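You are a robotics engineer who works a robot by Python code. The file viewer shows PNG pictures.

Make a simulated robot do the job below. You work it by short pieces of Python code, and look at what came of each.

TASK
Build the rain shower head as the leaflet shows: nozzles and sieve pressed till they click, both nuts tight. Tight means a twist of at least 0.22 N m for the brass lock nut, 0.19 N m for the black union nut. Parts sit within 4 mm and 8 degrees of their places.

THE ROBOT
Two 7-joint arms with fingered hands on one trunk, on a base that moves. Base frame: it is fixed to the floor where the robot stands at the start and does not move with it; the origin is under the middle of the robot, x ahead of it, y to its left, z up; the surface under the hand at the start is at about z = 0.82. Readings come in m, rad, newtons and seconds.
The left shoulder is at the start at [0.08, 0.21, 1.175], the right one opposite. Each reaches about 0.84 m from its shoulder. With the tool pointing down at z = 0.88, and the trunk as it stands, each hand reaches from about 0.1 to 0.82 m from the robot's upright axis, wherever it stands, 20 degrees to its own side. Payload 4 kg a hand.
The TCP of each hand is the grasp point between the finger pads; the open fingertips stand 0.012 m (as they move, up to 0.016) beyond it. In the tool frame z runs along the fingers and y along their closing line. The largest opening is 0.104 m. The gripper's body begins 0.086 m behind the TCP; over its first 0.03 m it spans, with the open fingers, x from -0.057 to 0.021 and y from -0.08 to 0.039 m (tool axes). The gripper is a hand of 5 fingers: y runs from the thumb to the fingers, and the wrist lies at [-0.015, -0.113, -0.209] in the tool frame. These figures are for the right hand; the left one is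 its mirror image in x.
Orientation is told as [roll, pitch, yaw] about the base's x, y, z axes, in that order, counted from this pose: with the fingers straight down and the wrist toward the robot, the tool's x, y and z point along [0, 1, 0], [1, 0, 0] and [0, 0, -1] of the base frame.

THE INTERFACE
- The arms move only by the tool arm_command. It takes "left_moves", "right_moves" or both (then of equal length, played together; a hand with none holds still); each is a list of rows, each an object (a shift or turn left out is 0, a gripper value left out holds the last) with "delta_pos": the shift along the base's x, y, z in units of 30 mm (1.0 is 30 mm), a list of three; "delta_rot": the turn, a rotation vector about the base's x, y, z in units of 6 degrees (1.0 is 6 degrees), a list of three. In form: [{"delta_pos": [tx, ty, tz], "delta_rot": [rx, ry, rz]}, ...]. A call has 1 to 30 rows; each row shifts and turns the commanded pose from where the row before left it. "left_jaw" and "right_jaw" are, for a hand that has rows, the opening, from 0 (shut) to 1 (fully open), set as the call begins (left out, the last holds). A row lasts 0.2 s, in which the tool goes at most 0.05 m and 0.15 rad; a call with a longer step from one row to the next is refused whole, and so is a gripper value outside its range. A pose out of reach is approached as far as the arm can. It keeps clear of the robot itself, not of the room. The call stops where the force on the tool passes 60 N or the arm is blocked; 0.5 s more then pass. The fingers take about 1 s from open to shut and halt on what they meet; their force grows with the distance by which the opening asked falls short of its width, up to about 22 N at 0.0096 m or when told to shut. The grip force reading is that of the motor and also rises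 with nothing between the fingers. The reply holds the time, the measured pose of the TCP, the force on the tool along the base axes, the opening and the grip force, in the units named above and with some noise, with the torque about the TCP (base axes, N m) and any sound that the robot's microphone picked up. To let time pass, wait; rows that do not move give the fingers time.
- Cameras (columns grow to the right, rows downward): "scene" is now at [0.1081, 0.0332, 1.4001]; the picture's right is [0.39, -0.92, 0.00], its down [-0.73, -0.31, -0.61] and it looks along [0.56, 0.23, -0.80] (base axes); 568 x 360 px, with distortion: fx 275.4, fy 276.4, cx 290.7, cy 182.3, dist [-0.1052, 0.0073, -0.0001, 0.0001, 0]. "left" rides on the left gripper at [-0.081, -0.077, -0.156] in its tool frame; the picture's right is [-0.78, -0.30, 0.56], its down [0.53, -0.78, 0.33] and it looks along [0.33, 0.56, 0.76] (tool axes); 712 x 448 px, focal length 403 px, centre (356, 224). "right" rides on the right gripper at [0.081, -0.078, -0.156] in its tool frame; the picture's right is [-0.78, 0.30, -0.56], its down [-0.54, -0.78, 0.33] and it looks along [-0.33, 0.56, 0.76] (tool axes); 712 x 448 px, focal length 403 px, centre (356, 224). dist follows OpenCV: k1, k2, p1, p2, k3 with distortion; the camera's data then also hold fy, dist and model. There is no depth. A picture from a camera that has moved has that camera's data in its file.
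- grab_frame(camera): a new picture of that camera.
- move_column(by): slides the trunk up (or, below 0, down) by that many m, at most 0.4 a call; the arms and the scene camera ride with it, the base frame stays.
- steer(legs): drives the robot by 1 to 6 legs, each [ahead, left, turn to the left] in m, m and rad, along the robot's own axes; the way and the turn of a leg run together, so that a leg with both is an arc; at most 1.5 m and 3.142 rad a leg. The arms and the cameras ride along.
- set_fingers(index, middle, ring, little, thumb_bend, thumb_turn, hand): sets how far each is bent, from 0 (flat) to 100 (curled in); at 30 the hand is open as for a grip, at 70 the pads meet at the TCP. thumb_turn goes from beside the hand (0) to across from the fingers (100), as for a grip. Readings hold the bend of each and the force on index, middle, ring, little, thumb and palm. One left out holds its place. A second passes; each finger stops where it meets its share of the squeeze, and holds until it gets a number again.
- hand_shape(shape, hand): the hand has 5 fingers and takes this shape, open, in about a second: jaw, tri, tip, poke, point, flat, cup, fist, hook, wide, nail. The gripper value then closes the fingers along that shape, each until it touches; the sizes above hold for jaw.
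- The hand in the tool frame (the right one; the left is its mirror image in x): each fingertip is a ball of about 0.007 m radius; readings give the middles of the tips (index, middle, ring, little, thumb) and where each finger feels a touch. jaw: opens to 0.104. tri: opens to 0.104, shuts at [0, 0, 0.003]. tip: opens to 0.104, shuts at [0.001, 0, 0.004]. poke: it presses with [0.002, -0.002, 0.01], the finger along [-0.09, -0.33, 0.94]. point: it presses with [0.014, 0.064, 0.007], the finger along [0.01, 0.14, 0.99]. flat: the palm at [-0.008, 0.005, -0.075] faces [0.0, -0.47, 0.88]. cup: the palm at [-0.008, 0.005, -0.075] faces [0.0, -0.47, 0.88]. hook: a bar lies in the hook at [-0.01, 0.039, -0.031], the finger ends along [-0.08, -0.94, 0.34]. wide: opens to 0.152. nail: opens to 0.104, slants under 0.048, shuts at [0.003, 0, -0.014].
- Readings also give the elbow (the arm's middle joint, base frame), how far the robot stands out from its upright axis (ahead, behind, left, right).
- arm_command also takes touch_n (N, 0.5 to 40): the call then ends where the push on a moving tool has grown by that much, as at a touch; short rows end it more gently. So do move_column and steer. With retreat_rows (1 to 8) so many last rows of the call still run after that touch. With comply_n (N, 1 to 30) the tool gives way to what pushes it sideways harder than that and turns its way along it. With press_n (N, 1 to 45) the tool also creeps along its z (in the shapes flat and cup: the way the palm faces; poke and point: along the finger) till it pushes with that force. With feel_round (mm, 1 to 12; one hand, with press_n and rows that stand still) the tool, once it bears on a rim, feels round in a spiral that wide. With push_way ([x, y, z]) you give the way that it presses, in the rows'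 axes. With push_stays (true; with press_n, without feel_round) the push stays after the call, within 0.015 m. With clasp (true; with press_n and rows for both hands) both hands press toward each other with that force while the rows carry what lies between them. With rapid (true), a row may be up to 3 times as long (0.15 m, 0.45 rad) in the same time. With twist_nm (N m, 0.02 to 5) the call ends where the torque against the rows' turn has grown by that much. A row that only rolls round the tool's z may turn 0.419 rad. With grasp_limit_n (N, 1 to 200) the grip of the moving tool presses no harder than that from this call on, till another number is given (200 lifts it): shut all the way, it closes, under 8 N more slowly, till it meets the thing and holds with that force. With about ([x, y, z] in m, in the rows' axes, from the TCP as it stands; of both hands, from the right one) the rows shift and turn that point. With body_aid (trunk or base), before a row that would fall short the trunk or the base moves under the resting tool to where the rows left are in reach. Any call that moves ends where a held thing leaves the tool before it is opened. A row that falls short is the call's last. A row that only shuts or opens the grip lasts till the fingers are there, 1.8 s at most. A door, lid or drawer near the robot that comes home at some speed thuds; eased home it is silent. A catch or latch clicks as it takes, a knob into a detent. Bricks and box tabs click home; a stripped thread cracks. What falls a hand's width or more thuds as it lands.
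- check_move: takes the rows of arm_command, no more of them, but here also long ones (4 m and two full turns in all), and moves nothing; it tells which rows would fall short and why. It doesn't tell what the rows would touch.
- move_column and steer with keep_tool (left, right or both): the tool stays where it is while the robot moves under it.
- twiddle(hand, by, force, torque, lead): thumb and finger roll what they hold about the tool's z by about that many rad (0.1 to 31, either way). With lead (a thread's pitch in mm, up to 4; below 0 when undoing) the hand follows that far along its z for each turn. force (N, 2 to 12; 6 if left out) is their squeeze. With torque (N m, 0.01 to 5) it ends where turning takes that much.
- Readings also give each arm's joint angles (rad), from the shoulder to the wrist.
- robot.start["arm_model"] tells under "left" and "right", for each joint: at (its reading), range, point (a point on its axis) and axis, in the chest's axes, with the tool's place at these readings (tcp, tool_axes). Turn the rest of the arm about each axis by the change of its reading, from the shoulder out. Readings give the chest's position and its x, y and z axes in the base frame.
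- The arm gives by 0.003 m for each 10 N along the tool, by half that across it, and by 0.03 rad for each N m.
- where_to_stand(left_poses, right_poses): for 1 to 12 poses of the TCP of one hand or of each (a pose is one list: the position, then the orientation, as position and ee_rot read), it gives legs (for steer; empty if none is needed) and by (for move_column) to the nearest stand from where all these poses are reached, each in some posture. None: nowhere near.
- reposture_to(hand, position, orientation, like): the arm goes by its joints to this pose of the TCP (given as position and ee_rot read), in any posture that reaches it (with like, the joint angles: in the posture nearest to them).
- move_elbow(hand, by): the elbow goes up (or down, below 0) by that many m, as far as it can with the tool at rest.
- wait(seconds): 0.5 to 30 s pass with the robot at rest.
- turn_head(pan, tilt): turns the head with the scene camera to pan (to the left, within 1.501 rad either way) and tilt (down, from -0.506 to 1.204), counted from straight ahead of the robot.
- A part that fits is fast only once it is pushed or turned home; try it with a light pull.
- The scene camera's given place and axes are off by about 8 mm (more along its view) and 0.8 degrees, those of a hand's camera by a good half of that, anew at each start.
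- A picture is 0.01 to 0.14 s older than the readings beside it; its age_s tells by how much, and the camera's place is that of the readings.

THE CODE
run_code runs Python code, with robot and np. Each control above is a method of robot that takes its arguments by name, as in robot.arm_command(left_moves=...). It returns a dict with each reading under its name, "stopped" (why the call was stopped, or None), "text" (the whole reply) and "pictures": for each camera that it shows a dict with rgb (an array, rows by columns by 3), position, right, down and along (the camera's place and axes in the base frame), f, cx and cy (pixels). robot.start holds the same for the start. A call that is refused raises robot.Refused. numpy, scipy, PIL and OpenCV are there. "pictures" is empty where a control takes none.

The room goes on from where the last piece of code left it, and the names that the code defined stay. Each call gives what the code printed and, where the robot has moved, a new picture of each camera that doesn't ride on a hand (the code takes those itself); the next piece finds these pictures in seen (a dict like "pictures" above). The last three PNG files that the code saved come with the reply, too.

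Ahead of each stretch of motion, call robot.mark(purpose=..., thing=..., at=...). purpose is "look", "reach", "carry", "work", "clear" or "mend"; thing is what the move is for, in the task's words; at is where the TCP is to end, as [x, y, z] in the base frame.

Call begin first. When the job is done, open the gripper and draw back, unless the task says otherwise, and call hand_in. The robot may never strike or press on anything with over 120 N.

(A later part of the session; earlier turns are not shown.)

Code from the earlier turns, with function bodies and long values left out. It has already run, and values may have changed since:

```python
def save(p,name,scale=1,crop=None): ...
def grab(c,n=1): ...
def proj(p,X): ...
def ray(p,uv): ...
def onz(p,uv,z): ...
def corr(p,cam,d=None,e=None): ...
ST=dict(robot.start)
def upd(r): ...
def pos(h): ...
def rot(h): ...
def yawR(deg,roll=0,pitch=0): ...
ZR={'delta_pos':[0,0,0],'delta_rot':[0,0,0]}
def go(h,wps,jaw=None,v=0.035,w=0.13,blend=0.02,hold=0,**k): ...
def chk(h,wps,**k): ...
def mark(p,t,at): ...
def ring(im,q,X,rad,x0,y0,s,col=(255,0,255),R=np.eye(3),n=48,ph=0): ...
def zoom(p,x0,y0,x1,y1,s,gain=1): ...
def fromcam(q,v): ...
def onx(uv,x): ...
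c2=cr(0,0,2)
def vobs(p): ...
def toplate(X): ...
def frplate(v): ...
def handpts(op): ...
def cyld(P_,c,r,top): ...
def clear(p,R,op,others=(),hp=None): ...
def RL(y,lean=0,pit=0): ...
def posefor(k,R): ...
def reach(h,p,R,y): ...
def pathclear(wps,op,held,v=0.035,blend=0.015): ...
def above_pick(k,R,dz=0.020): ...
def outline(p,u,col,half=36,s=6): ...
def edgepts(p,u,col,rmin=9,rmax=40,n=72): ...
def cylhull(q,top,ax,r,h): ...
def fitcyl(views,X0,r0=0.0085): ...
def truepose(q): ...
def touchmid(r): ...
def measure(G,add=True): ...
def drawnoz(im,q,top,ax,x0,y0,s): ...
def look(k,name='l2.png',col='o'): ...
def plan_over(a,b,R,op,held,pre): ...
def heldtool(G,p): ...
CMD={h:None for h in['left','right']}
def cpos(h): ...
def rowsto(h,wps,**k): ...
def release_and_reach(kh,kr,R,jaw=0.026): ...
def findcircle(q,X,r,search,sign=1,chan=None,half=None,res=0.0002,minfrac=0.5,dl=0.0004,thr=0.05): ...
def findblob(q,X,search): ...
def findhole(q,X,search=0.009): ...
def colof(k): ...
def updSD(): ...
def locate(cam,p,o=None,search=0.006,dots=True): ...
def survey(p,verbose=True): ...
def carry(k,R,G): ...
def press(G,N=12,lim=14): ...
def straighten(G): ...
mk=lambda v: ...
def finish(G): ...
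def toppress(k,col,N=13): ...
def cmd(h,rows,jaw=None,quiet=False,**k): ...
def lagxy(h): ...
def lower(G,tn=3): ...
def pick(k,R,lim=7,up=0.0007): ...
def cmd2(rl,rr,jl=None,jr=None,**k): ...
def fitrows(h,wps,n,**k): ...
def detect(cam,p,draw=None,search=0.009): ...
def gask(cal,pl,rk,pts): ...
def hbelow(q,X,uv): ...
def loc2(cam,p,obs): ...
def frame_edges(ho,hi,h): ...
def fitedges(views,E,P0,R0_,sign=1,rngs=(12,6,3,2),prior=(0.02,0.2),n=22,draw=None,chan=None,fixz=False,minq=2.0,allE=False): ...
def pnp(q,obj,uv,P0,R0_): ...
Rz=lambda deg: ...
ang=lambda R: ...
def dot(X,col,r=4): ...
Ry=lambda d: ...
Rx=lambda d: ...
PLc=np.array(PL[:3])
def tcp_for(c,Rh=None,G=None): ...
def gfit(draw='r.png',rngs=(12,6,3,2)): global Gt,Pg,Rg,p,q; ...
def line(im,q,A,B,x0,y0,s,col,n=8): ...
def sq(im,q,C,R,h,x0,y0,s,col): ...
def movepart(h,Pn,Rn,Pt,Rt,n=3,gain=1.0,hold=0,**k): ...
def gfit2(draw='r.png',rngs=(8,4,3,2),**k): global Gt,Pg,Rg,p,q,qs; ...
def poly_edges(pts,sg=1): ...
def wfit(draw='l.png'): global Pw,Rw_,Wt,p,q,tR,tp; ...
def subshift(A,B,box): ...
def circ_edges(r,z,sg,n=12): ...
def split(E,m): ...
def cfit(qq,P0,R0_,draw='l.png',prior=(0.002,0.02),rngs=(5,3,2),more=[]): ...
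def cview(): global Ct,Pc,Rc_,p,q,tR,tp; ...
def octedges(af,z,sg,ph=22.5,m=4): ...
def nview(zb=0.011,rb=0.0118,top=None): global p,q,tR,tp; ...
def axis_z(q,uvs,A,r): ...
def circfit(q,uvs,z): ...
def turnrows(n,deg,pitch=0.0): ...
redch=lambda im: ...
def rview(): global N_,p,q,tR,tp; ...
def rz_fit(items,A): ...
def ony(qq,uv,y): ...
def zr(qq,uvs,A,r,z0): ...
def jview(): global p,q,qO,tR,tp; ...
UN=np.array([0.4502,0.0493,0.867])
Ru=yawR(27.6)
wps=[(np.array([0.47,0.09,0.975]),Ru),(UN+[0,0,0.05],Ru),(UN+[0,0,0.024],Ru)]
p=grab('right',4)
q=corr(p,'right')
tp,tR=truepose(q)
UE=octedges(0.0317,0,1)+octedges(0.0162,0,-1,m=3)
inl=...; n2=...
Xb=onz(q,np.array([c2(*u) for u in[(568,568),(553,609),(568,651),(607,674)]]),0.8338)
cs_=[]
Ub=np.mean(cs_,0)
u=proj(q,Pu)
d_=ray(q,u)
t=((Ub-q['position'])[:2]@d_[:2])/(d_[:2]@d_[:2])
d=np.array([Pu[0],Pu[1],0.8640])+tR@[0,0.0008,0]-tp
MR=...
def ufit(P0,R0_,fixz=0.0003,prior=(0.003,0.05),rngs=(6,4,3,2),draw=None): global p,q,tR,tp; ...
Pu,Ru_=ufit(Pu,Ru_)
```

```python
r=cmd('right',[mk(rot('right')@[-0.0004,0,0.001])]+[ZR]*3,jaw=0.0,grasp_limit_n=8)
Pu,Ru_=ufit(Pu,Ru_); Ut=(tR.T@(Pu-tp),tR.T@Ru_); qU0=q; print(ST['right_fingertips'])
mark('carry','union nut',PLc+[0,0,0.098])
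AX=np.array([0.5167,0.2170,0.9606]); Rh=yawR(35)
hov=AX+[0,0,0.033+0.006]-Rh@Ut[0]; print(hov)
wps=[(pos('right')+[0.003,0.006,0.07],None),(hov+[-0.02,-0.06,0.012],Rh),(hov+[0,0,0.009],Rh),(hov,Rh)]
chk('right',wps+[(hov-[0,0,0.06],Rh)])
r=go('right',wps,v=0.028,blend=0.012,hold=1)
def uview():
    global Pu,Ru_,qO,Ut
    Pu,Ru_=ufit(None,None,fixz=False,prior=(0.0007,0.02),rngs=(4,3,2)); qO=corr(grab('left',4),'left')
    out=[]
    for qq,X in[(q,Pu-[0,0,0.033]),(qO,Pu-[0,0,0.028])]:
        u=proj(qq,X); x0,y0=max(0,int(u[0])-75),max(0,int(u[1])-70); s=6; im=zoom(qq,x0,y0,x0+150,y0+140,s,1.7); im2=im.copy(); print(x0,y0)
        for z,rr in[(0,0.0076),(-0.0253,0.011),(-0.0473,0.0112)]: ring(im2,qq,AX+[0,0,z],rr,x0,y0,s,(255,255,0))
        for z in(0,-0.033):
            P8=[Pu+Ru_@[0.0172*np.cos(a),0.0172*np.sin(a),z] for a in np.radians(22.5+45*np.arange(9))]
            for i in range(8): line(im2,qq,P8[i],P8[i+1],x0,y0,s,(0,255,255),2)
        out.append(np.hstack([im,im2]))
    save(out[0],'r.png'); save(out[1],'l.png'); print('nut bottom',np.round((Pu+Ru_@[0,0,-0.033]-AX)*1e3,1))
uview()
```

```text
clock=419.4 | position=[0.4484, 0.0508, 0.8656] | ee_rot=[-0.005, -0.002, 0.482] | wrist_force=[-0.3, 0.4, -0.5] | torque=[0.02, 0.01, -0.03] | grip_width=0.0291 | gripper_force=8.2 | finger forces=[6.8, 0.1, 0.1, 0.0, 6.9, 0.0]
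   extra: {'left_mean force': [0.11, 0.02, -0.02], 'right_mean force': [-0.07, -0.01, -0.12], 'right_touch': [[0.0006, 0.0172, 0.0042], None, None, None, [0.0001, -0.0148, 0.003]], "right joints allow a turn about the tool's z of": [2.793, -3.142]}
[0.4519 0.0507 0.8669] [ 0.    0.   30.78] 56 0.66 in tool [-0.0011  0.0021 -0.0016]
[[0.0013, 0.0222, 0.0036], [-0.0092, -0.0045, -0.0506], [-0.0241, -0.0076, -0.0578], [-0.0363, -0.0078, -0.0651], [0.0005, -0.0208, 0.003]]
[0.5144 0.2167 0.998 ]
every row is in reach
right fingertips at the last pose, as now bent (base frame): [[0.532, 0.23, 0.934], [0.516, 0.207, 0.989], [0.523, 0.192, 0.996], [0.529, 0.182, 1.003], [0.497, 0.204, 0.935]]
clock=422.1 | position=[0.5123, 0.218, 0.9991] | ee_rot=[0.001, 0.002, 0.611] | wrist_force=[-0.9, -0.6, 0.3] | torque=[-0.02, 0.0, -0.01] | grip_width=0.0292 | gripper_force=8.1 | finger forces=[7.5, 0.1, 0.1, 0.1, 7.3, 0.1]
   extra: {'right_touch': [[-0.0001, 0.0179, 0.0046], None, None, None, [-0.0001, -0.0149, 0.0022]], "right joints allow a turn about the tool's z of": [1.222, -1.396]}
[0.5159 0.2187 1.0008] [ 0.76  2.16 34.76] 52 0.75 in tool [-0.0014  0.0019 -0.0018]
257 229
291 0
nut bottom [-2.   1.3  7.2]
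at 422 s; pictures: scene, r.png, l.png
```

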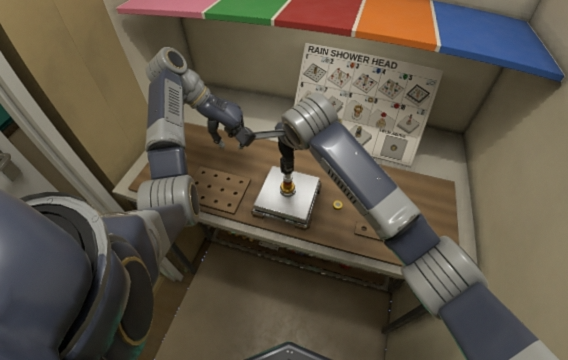

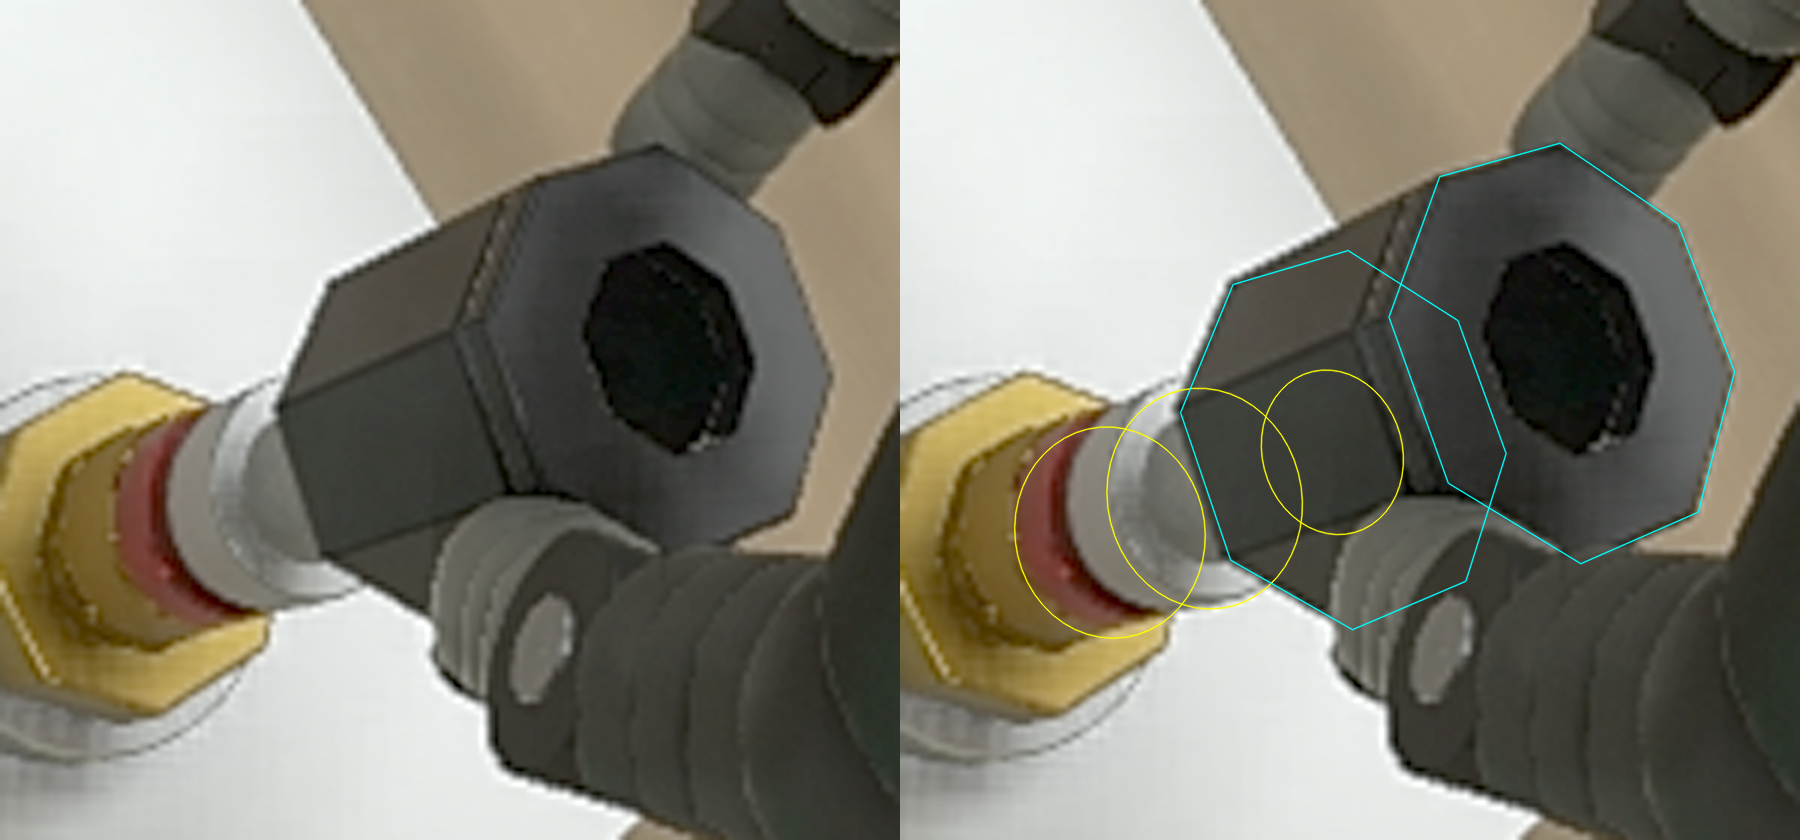

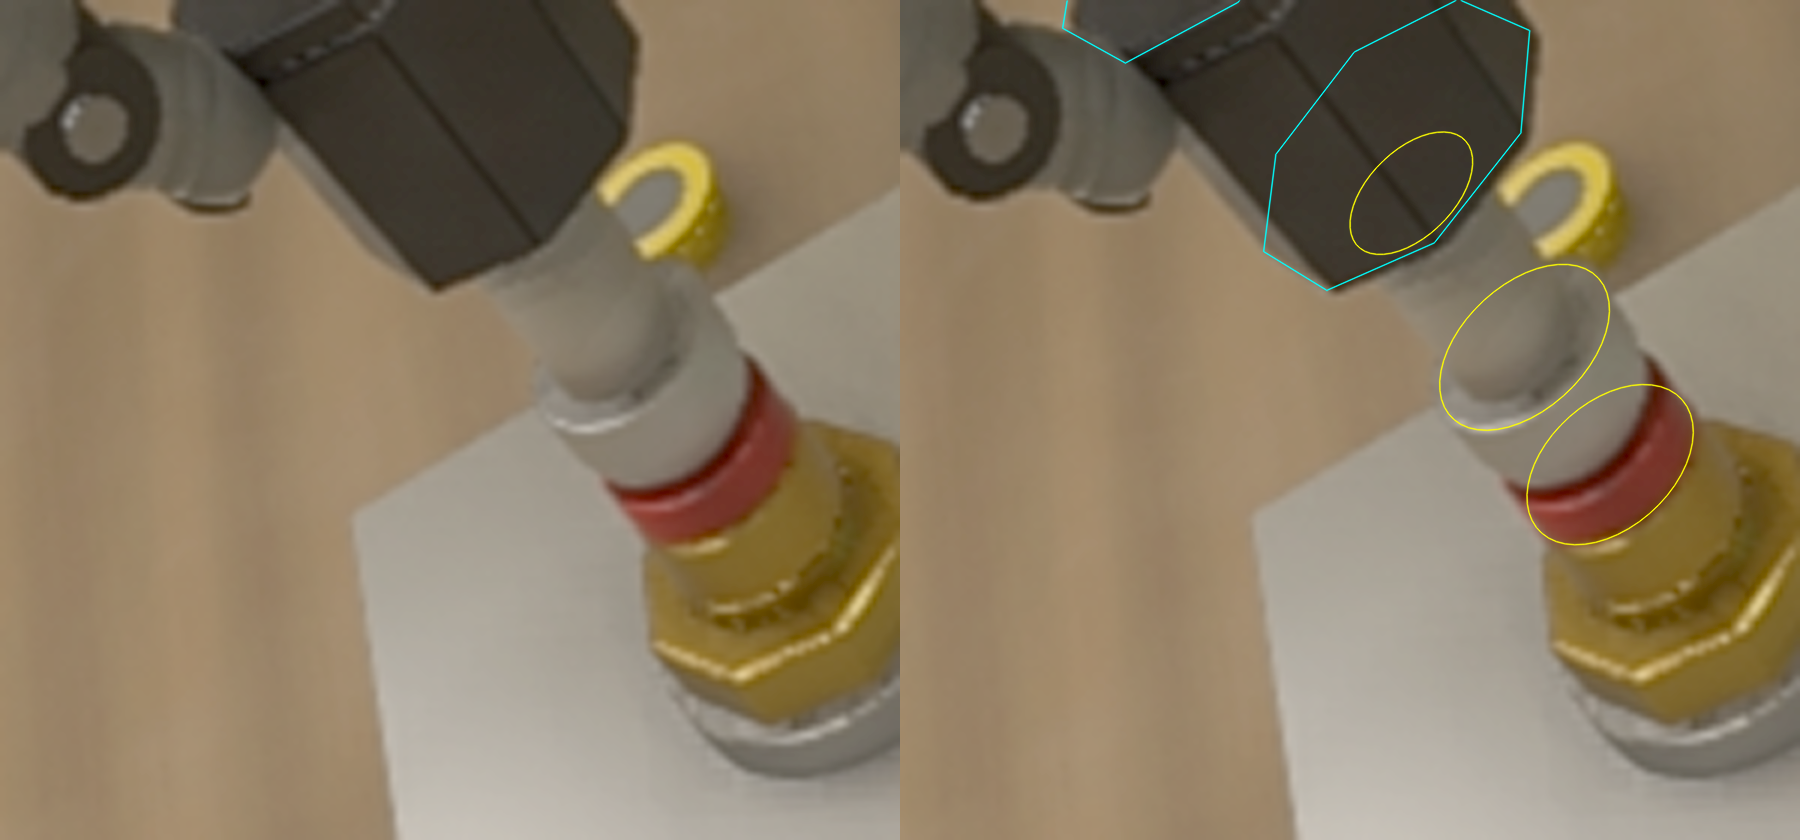

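```python
Ut=(tR.T@(Pu-tp),tR.T@Ru_)
yw=ang(Ru_)[2]
r=movepart('right',Pu,Ru_,AX+[0.0002,0.0005,0.033+0.003],Rz(yw),n=3,gain=0.85)
r=cmd('right',[mk([0,0,-0.004])]*5+[mk([0,0,-0.002])],touch_n=2.5)
uview()
```

```text
shift [ 0.9 -1.  -4.2] turn [ 0.52 -1.88  0.01]
clock=422.9 | position=[0.5142, 0.2153, 0.9935] | ee_rot=[-0.009, -0.029, 0.612] | wrist_force=[-0.3, 0.0, 0.0] | torque=[0.03, -0.04, -0.01] | grip_width=0.0292 | gripper_force=7.8 | finger forces=[7.5, 0.1, 0.0, 0.0, 7.4, 0.1]
   extra: {'right_touch': [[0.0, 0.0166, 0.0038], None, None, None, [0.0, -0.0153, 0.0022]], "right joints allow a turn about the tool's z of": [1.396, -1.396]}
clock=424.4 | position=[0.5162, 0.2138, 0.9737] | ee_rot=[-0.011, -0.029, 0.612] | wrist_force=[-0.6, -0.6, -0.4] | torque=[0.0, 0.02, -0.01] | grip_width=0.0269 | gripper_force=7.5 | finger forces=[6.9, 0.1, 0.0, 0.1, 6.9, 0.1]
   extra: {'right_touch': [[-0.0005, 0.0176, 0.0044], None, None, None, [-0.0004, -0.0145, 0.0024]], "right joints allow a turn about the tool's z of": [1.222, -1.396]}
[0.5176 0.2142 0.9732] [ 0.63  0.5  36.05] 52 0.77 in tool [-0.0011  0.0014 -0.0022]
256 230
310 0
nut bottom [  0.5  -2.7 -20.4]
at 424 s; pictures: scene, r.png, l.png
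```

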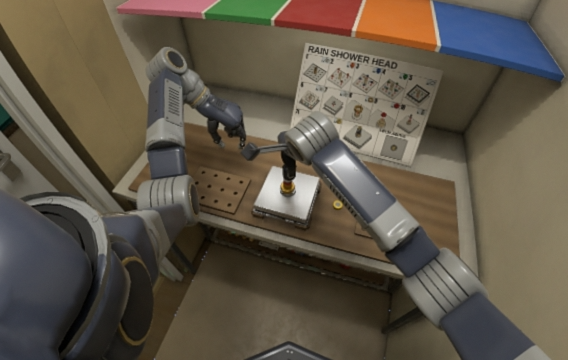

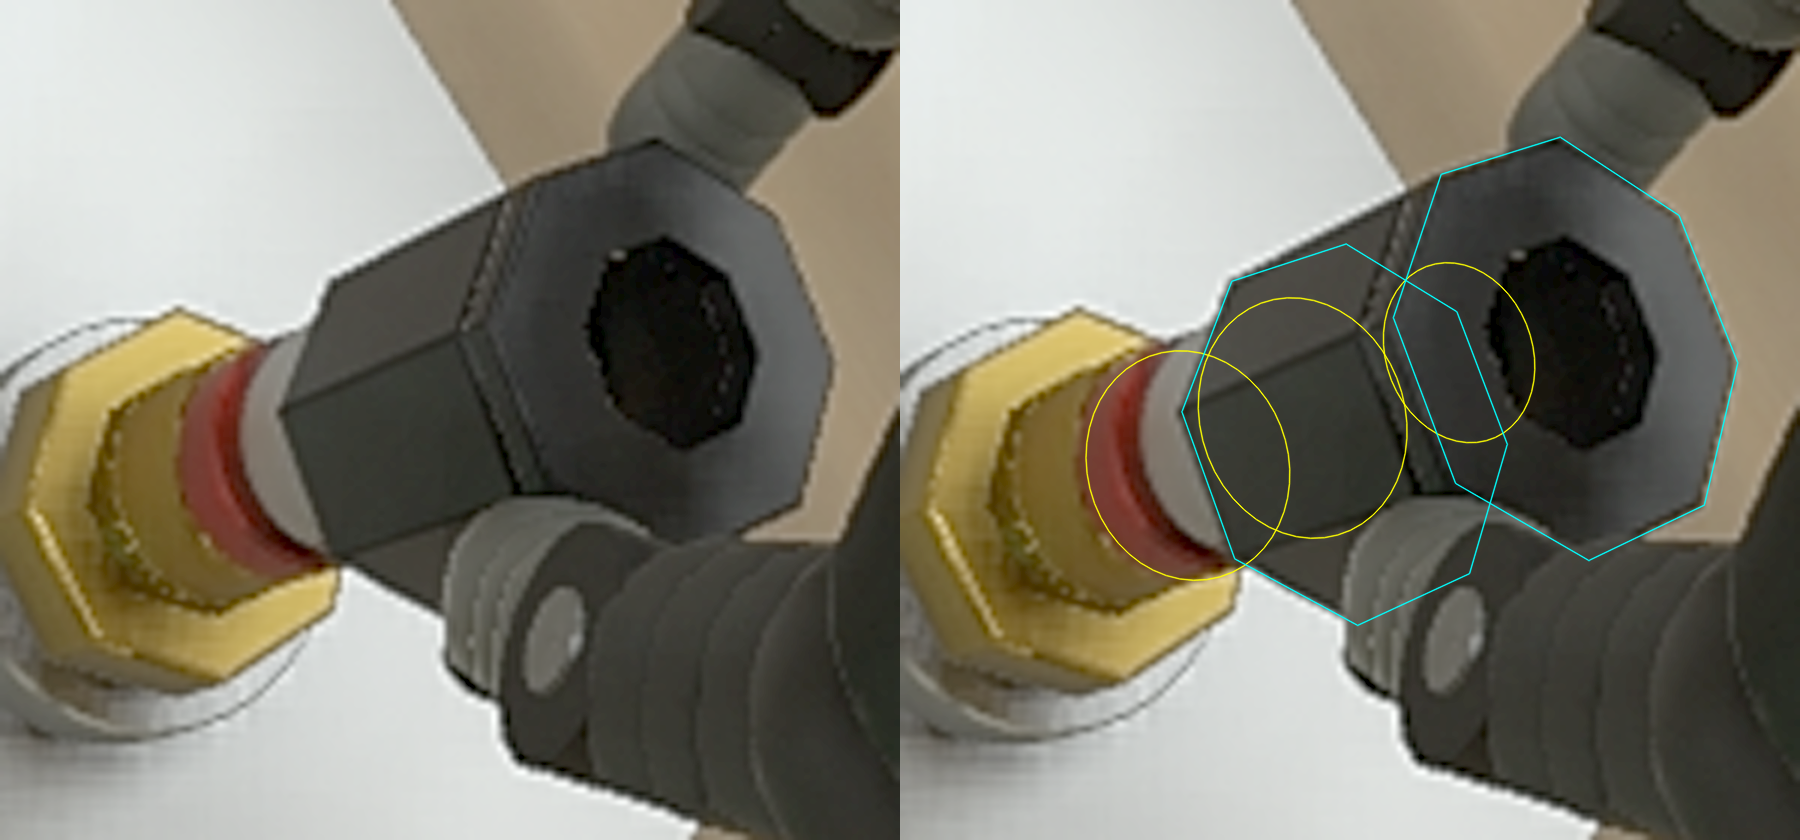

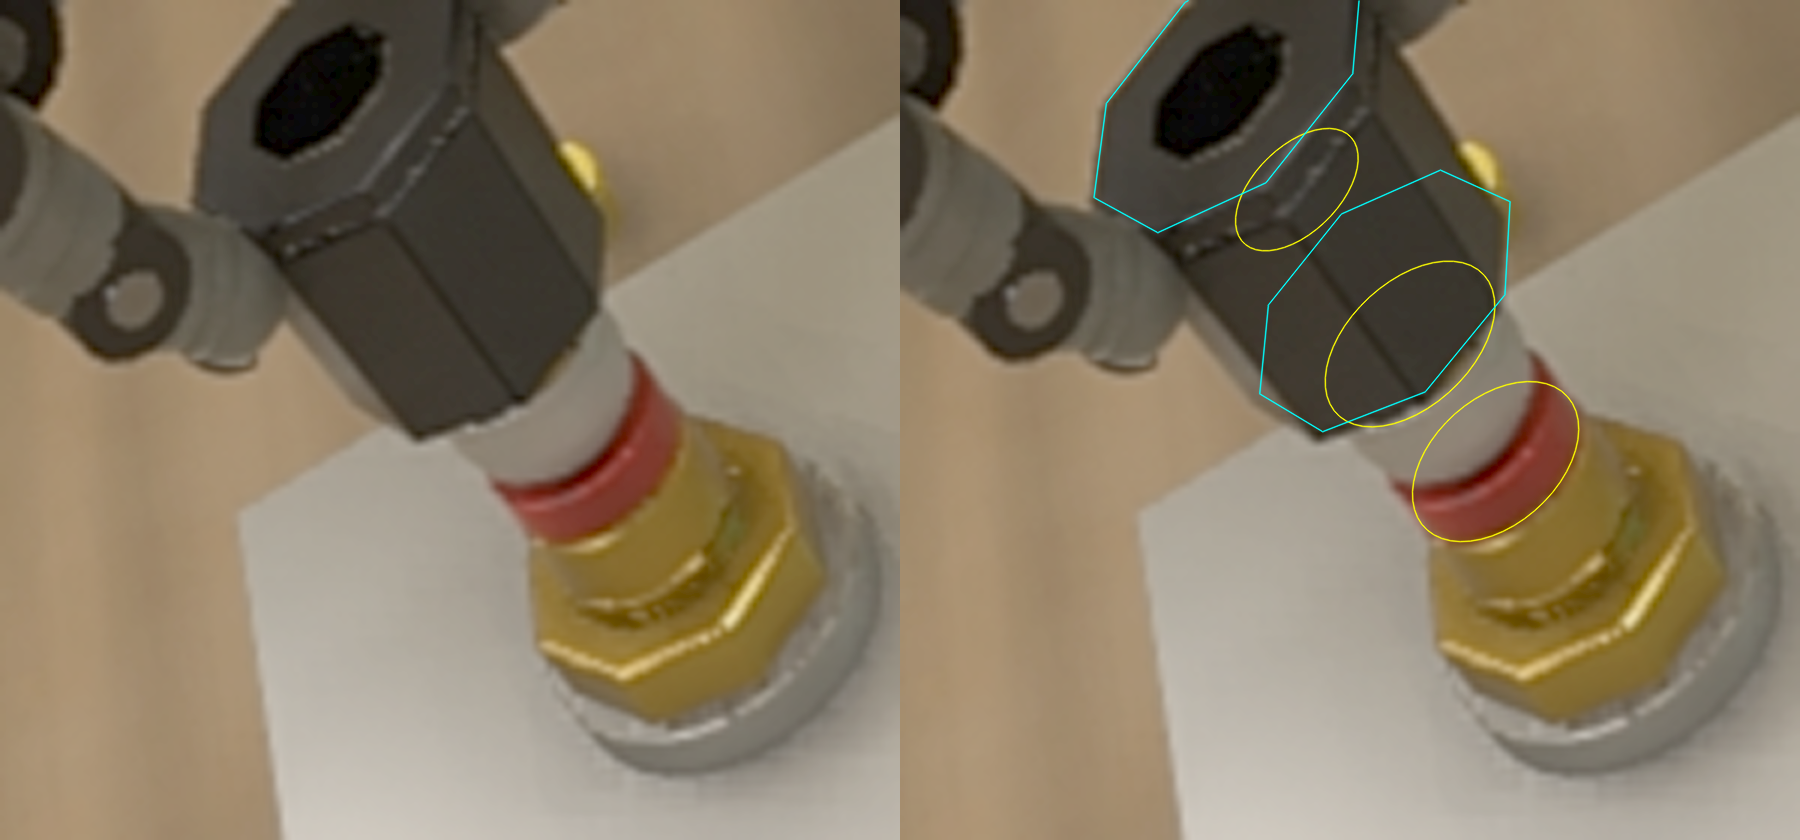

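```python
Ut=(tR.T@(Pu-tp),tR.T@Ru_)
r=cmd('right',[mk([-0.0006,0.0013,-0.0003])]*2+[mk([0,0,-0.0012])])
uview()
```

```text
clock=425.5 | position=[0.5154, 0.2166, 0.9707] | ee_rot=[-0.009, -0.029, 0.612] | wrist_force=[-0.8, 0.4, -0.2] | torque=[0.03, 0.05, 0.03] | grip_width=0.0275 | gripper_force=8.1 | finger forces=[7.1, 0.0, 0.0, 0.1, 7.2, 0.0]
   extra: {'right_touch': [[0.0002, 0.0172, 0.004], None, None, None, [-0.0003, -0.0152, 0.0035]], "right joints allow a turn about the tool's z of": [1.222, -1.396]}
[0.5178 0.2174 0.9725] [ 1.35  0.86 35.53] 53 0.79 in tool [-0.0007  0.0015 -0.0024]
256 230
311 0
nut bottom [  0.3   0.8 -21.1]
at 425 s; pictures: scene, r.png, l.png
```

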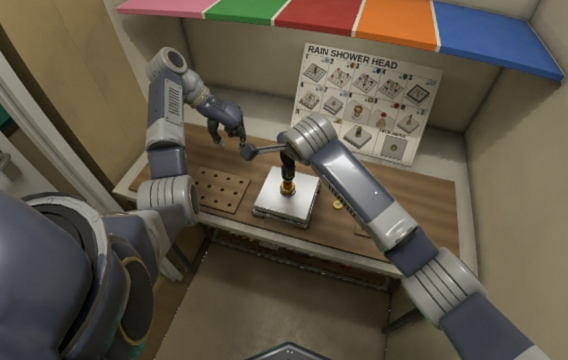

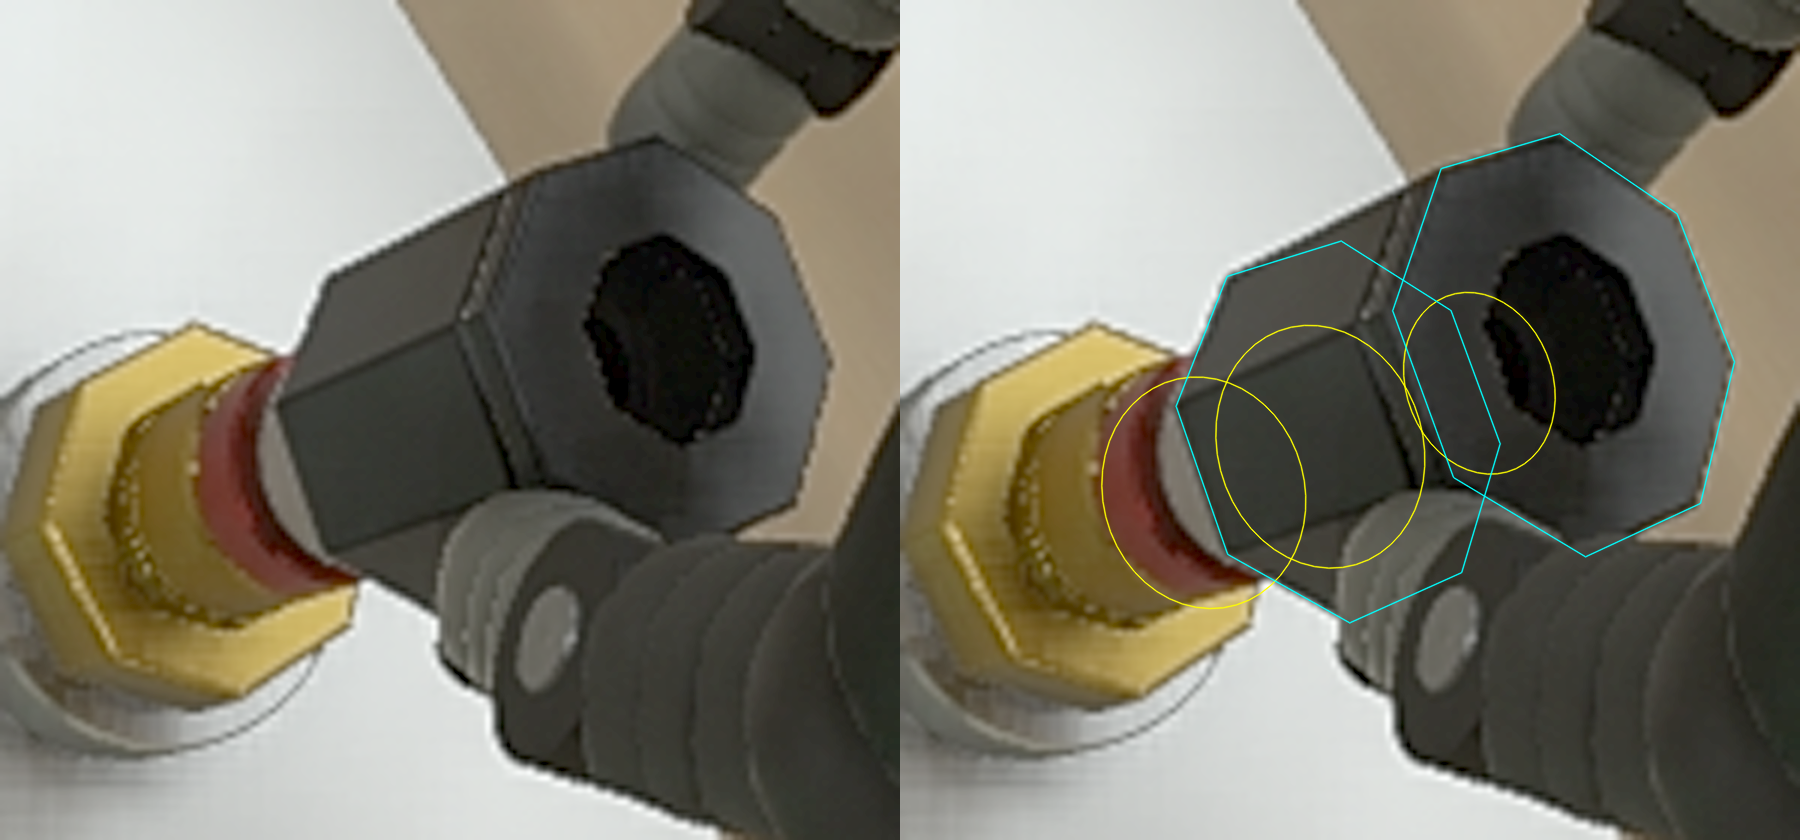

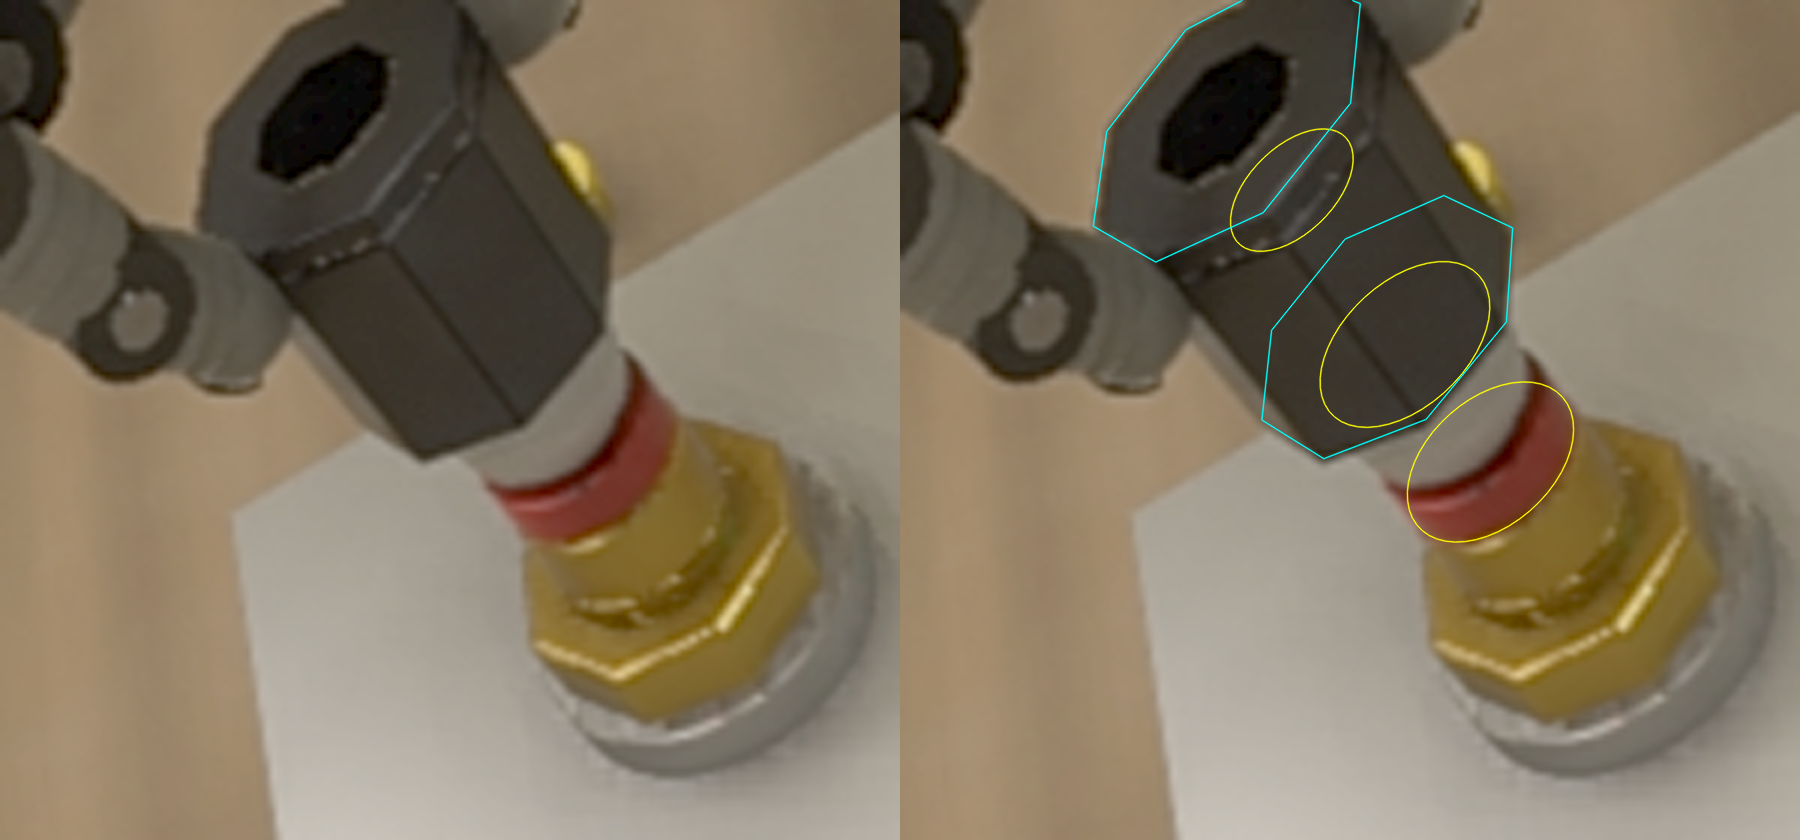

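```python
Ut=(tR.T@(Pu-tp),tR.T@Ru_)
r=cmd('right',[mk([-0.0006,0.0005,-0.001])]*2+[mk([0,0.00008,-0.0016])]*6+[mk([0,0,-0.002])]*12,touch_n=2.5)
uview()
```

```text
clock=429.4 | position=[0.5147, 0.2188, 0.9446] | ee_rot=[-0.009, -0.029, 0.612] | wrist_force=[-0.8, -2.3, 0.2] | torque=[0.0, -0.01, 0.01] | grip_width=0.0278 | gripper_force=8.0 | finger forces=[6.5, 0.1, 0.0, 0.0, 8.0, 0.0]
   STOP: stopped in row 17 (right hand): the force on the tool changed by as much as was asked; the commanded pose now lies on the row's line, as far along as the tool got
   extra: {'right_touch': [[-0.0005, 0.0161, 0.0036], None, None, None, [-0.0007, -0.0162, 0.0032]], "right joints allow a turn about the tool's z of": [1.222, -1.396], 'stopped in row 17 (right hand)': "the force on the tool changed by as much as was asked; the commanded pose now lies on the row's line, as far along as the tool got"}
[0.5155 0.2186 0.947 ] [-2.24  1.25 35.41] 49 0.51 in tool [-0.0009  0.0011 -0.0015]
255 231
331 2
nut bottom [ -1.1   0.1 -46.5]
at 429 s; pictures: scene, r.png, l.png
```

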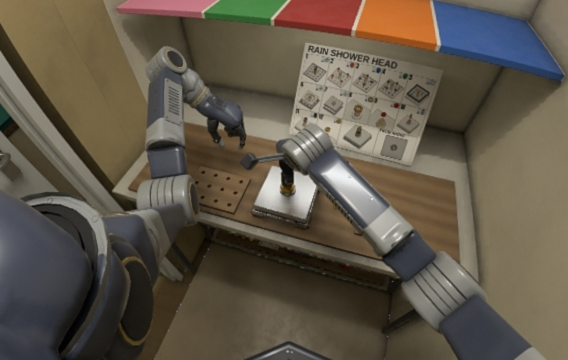

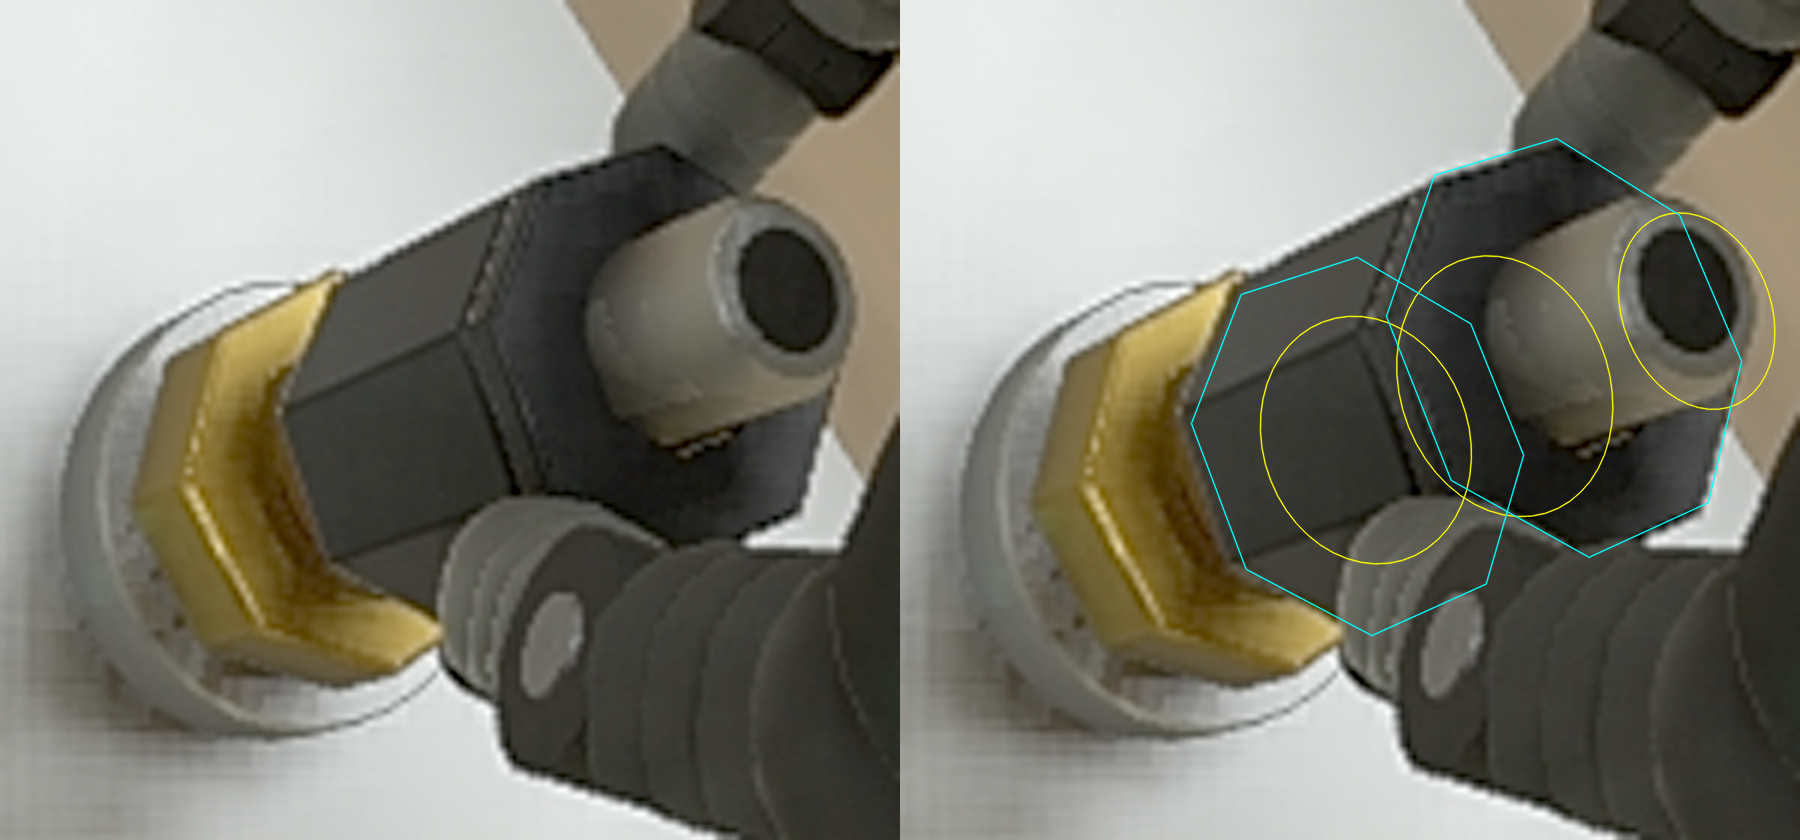

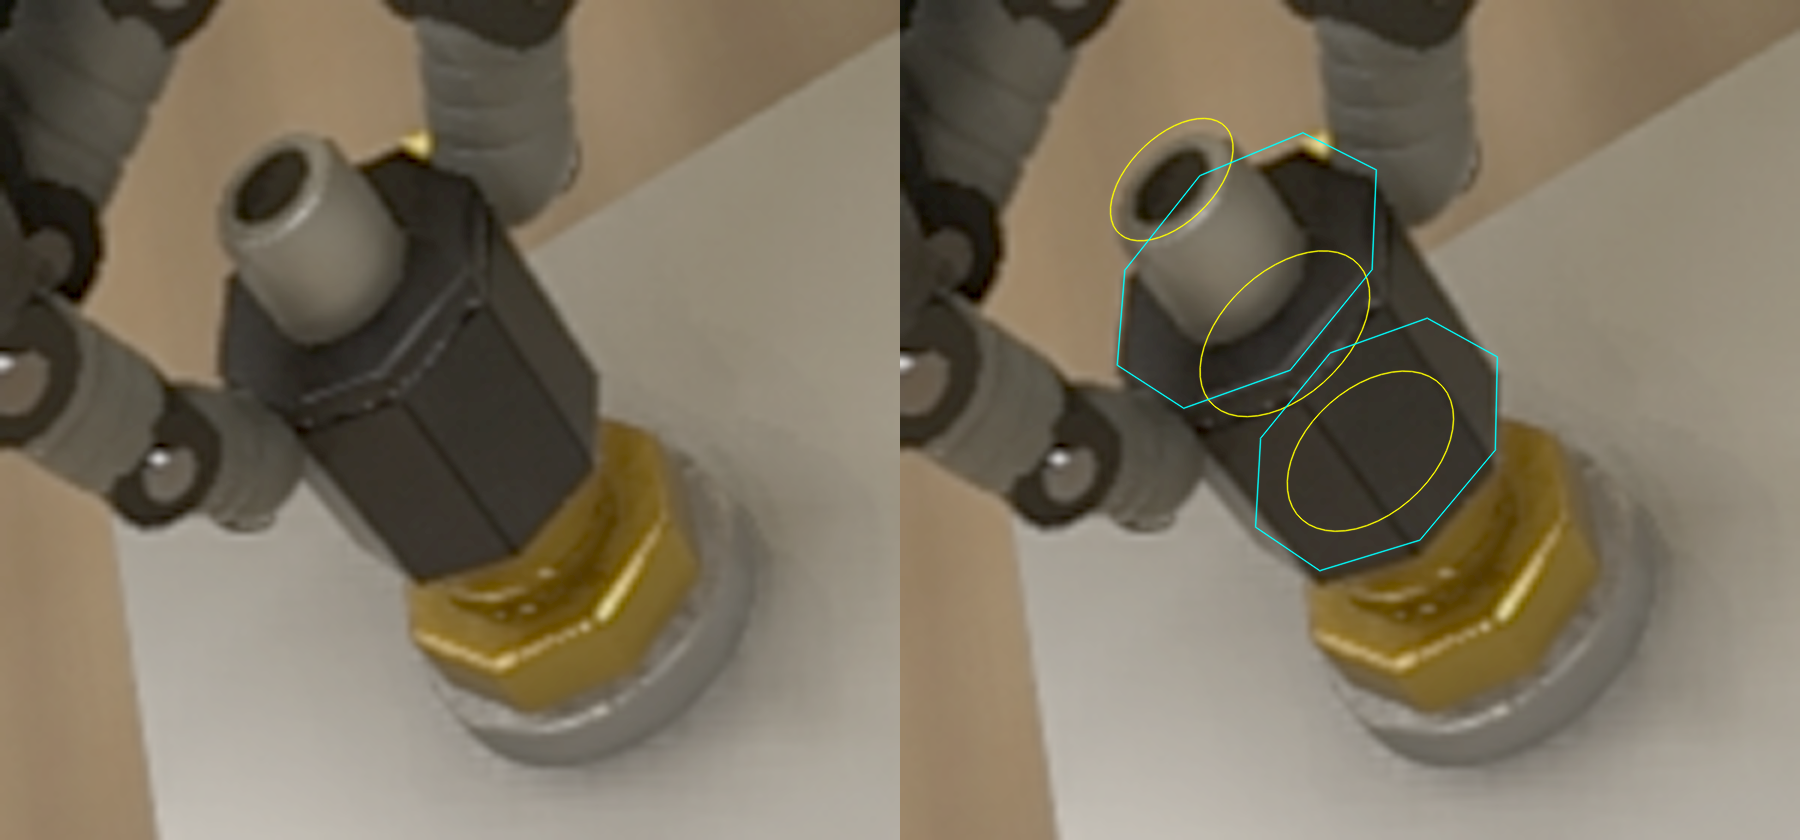

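```python
r=cmd('right',[mk([-0.0001,-0.0006,-0.0005])]*2+[mk([0,0,-0.0014])]*6,touch_n=3.5)
def uz():
    global qO,p,q,tp,tR
    qO=corr(grab('left',5),'left'); p=grab('right',4); q=corr(p,'right'); q['hand']='right'; tp,tR=truepose(q)
    save(np.hstack([zoom(qO,350,10,470,140,7,1.7),zoom(q,265,232,405,362,7,1.7)]),'l.png')
uz()
```

```text
clock=430.7 | position=[0.5137, 0.2184, 0.9455] | ee_rot=[-0.011, -0.029, 0.612] | wrist_force=[1.7, -0.5, 0.2] | torque=[-0.01, -0.03, -0.03] | grip_width=0.0282 | gripper_force=7.9 | finger forces=[7.8, 0.1, 0.1, 0.1, 6.5, 0.0]
   STOP: stopped in row 4 (right hand): the force on the tool changed by as much as was asked; the commanded pose now lies on the row's line, as far along as the tool got
   extra: {'right_touch': [[-0.0003, 0.017, 0.0032], None, None, None, [0.0002, -0.015, 0.0028]], "right joints allow a turn about the tool's z of": [1.222, -1.396], 'stopped in row 4 (right hand)': "the force on the tool changed by as much as was asked; the commanded pose now lies on the row's line, as far along as the tool got"}
at 431 s; pictures: scene, l.png
```

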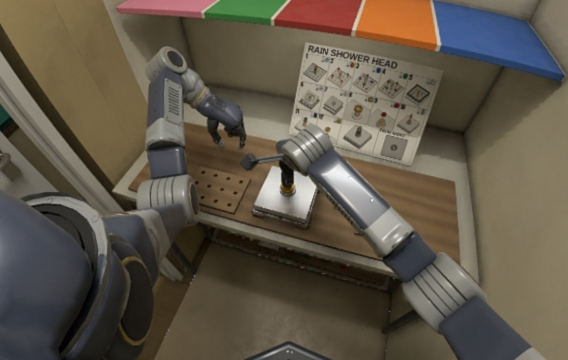

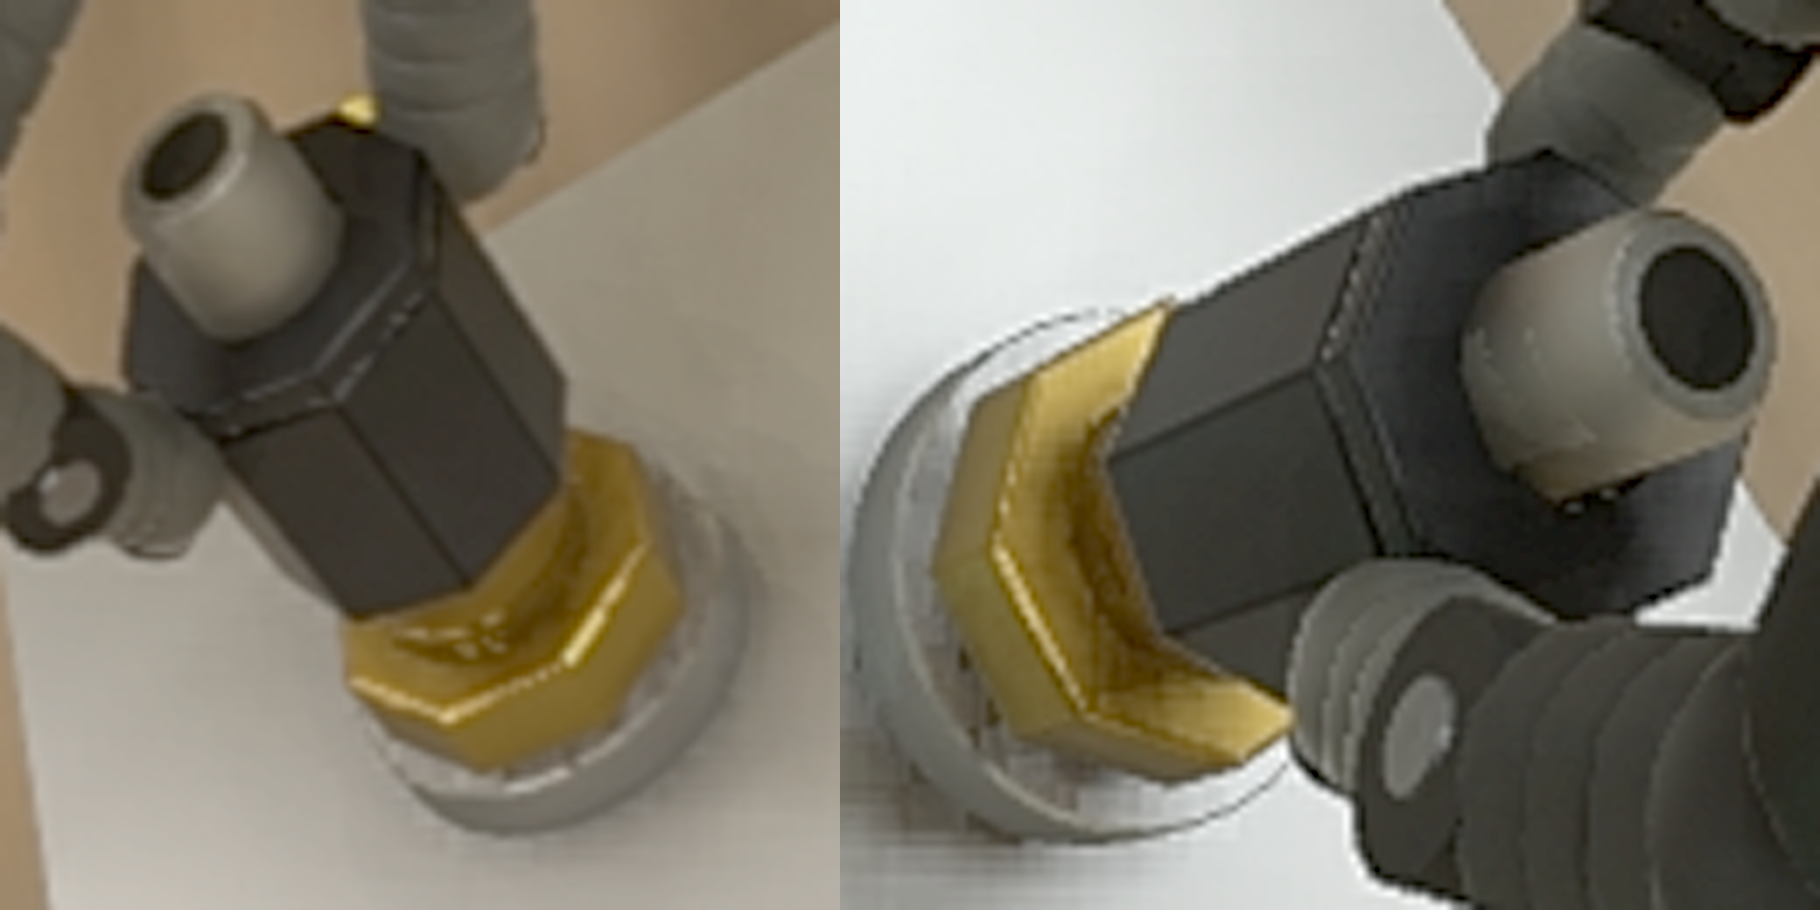

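```python
mark('work','union nut',pos('right')-[0,0,0.007])
qO_a=qO
r=upd(robot.twiddle(hand='right',by=6.3,force=6,torque=0.10,lead=2.4)); CMD['right']=None
print({k:v for k,v in r.items() if k in('clock','stopped','heard','fingers rolled','strokes','right_position','right_ee_rot','right_torque','right_wrist_force','right_grip_width','right_fingertips')})
uz()
```

```text
{'stopped': None, 'clock': 451.2, 'right_position': [0.5129, 0.2185, 0.9425], 'right_ee_rot': [-0.009, -0.029, 0.612], 'right_wrist_force': [-1.1, 0.0, 0.5], 'right_torque': [0.0, 0.0, -0.01], 'right_grip_width': 0.033, 'right_fingertips': [[0.0088, 0.0241, 0.004], [-0.0078, -0.0031, -0.0516], [-0.0247, -0.0064, -0.0598], [-0.0359, -0.007, -0.0652], [-0.0094, -0.0231, 0.0035]], 'fingers rolled': 6.336, 'strokes': 10}
at 451 s; pictures: scene, l.png
```

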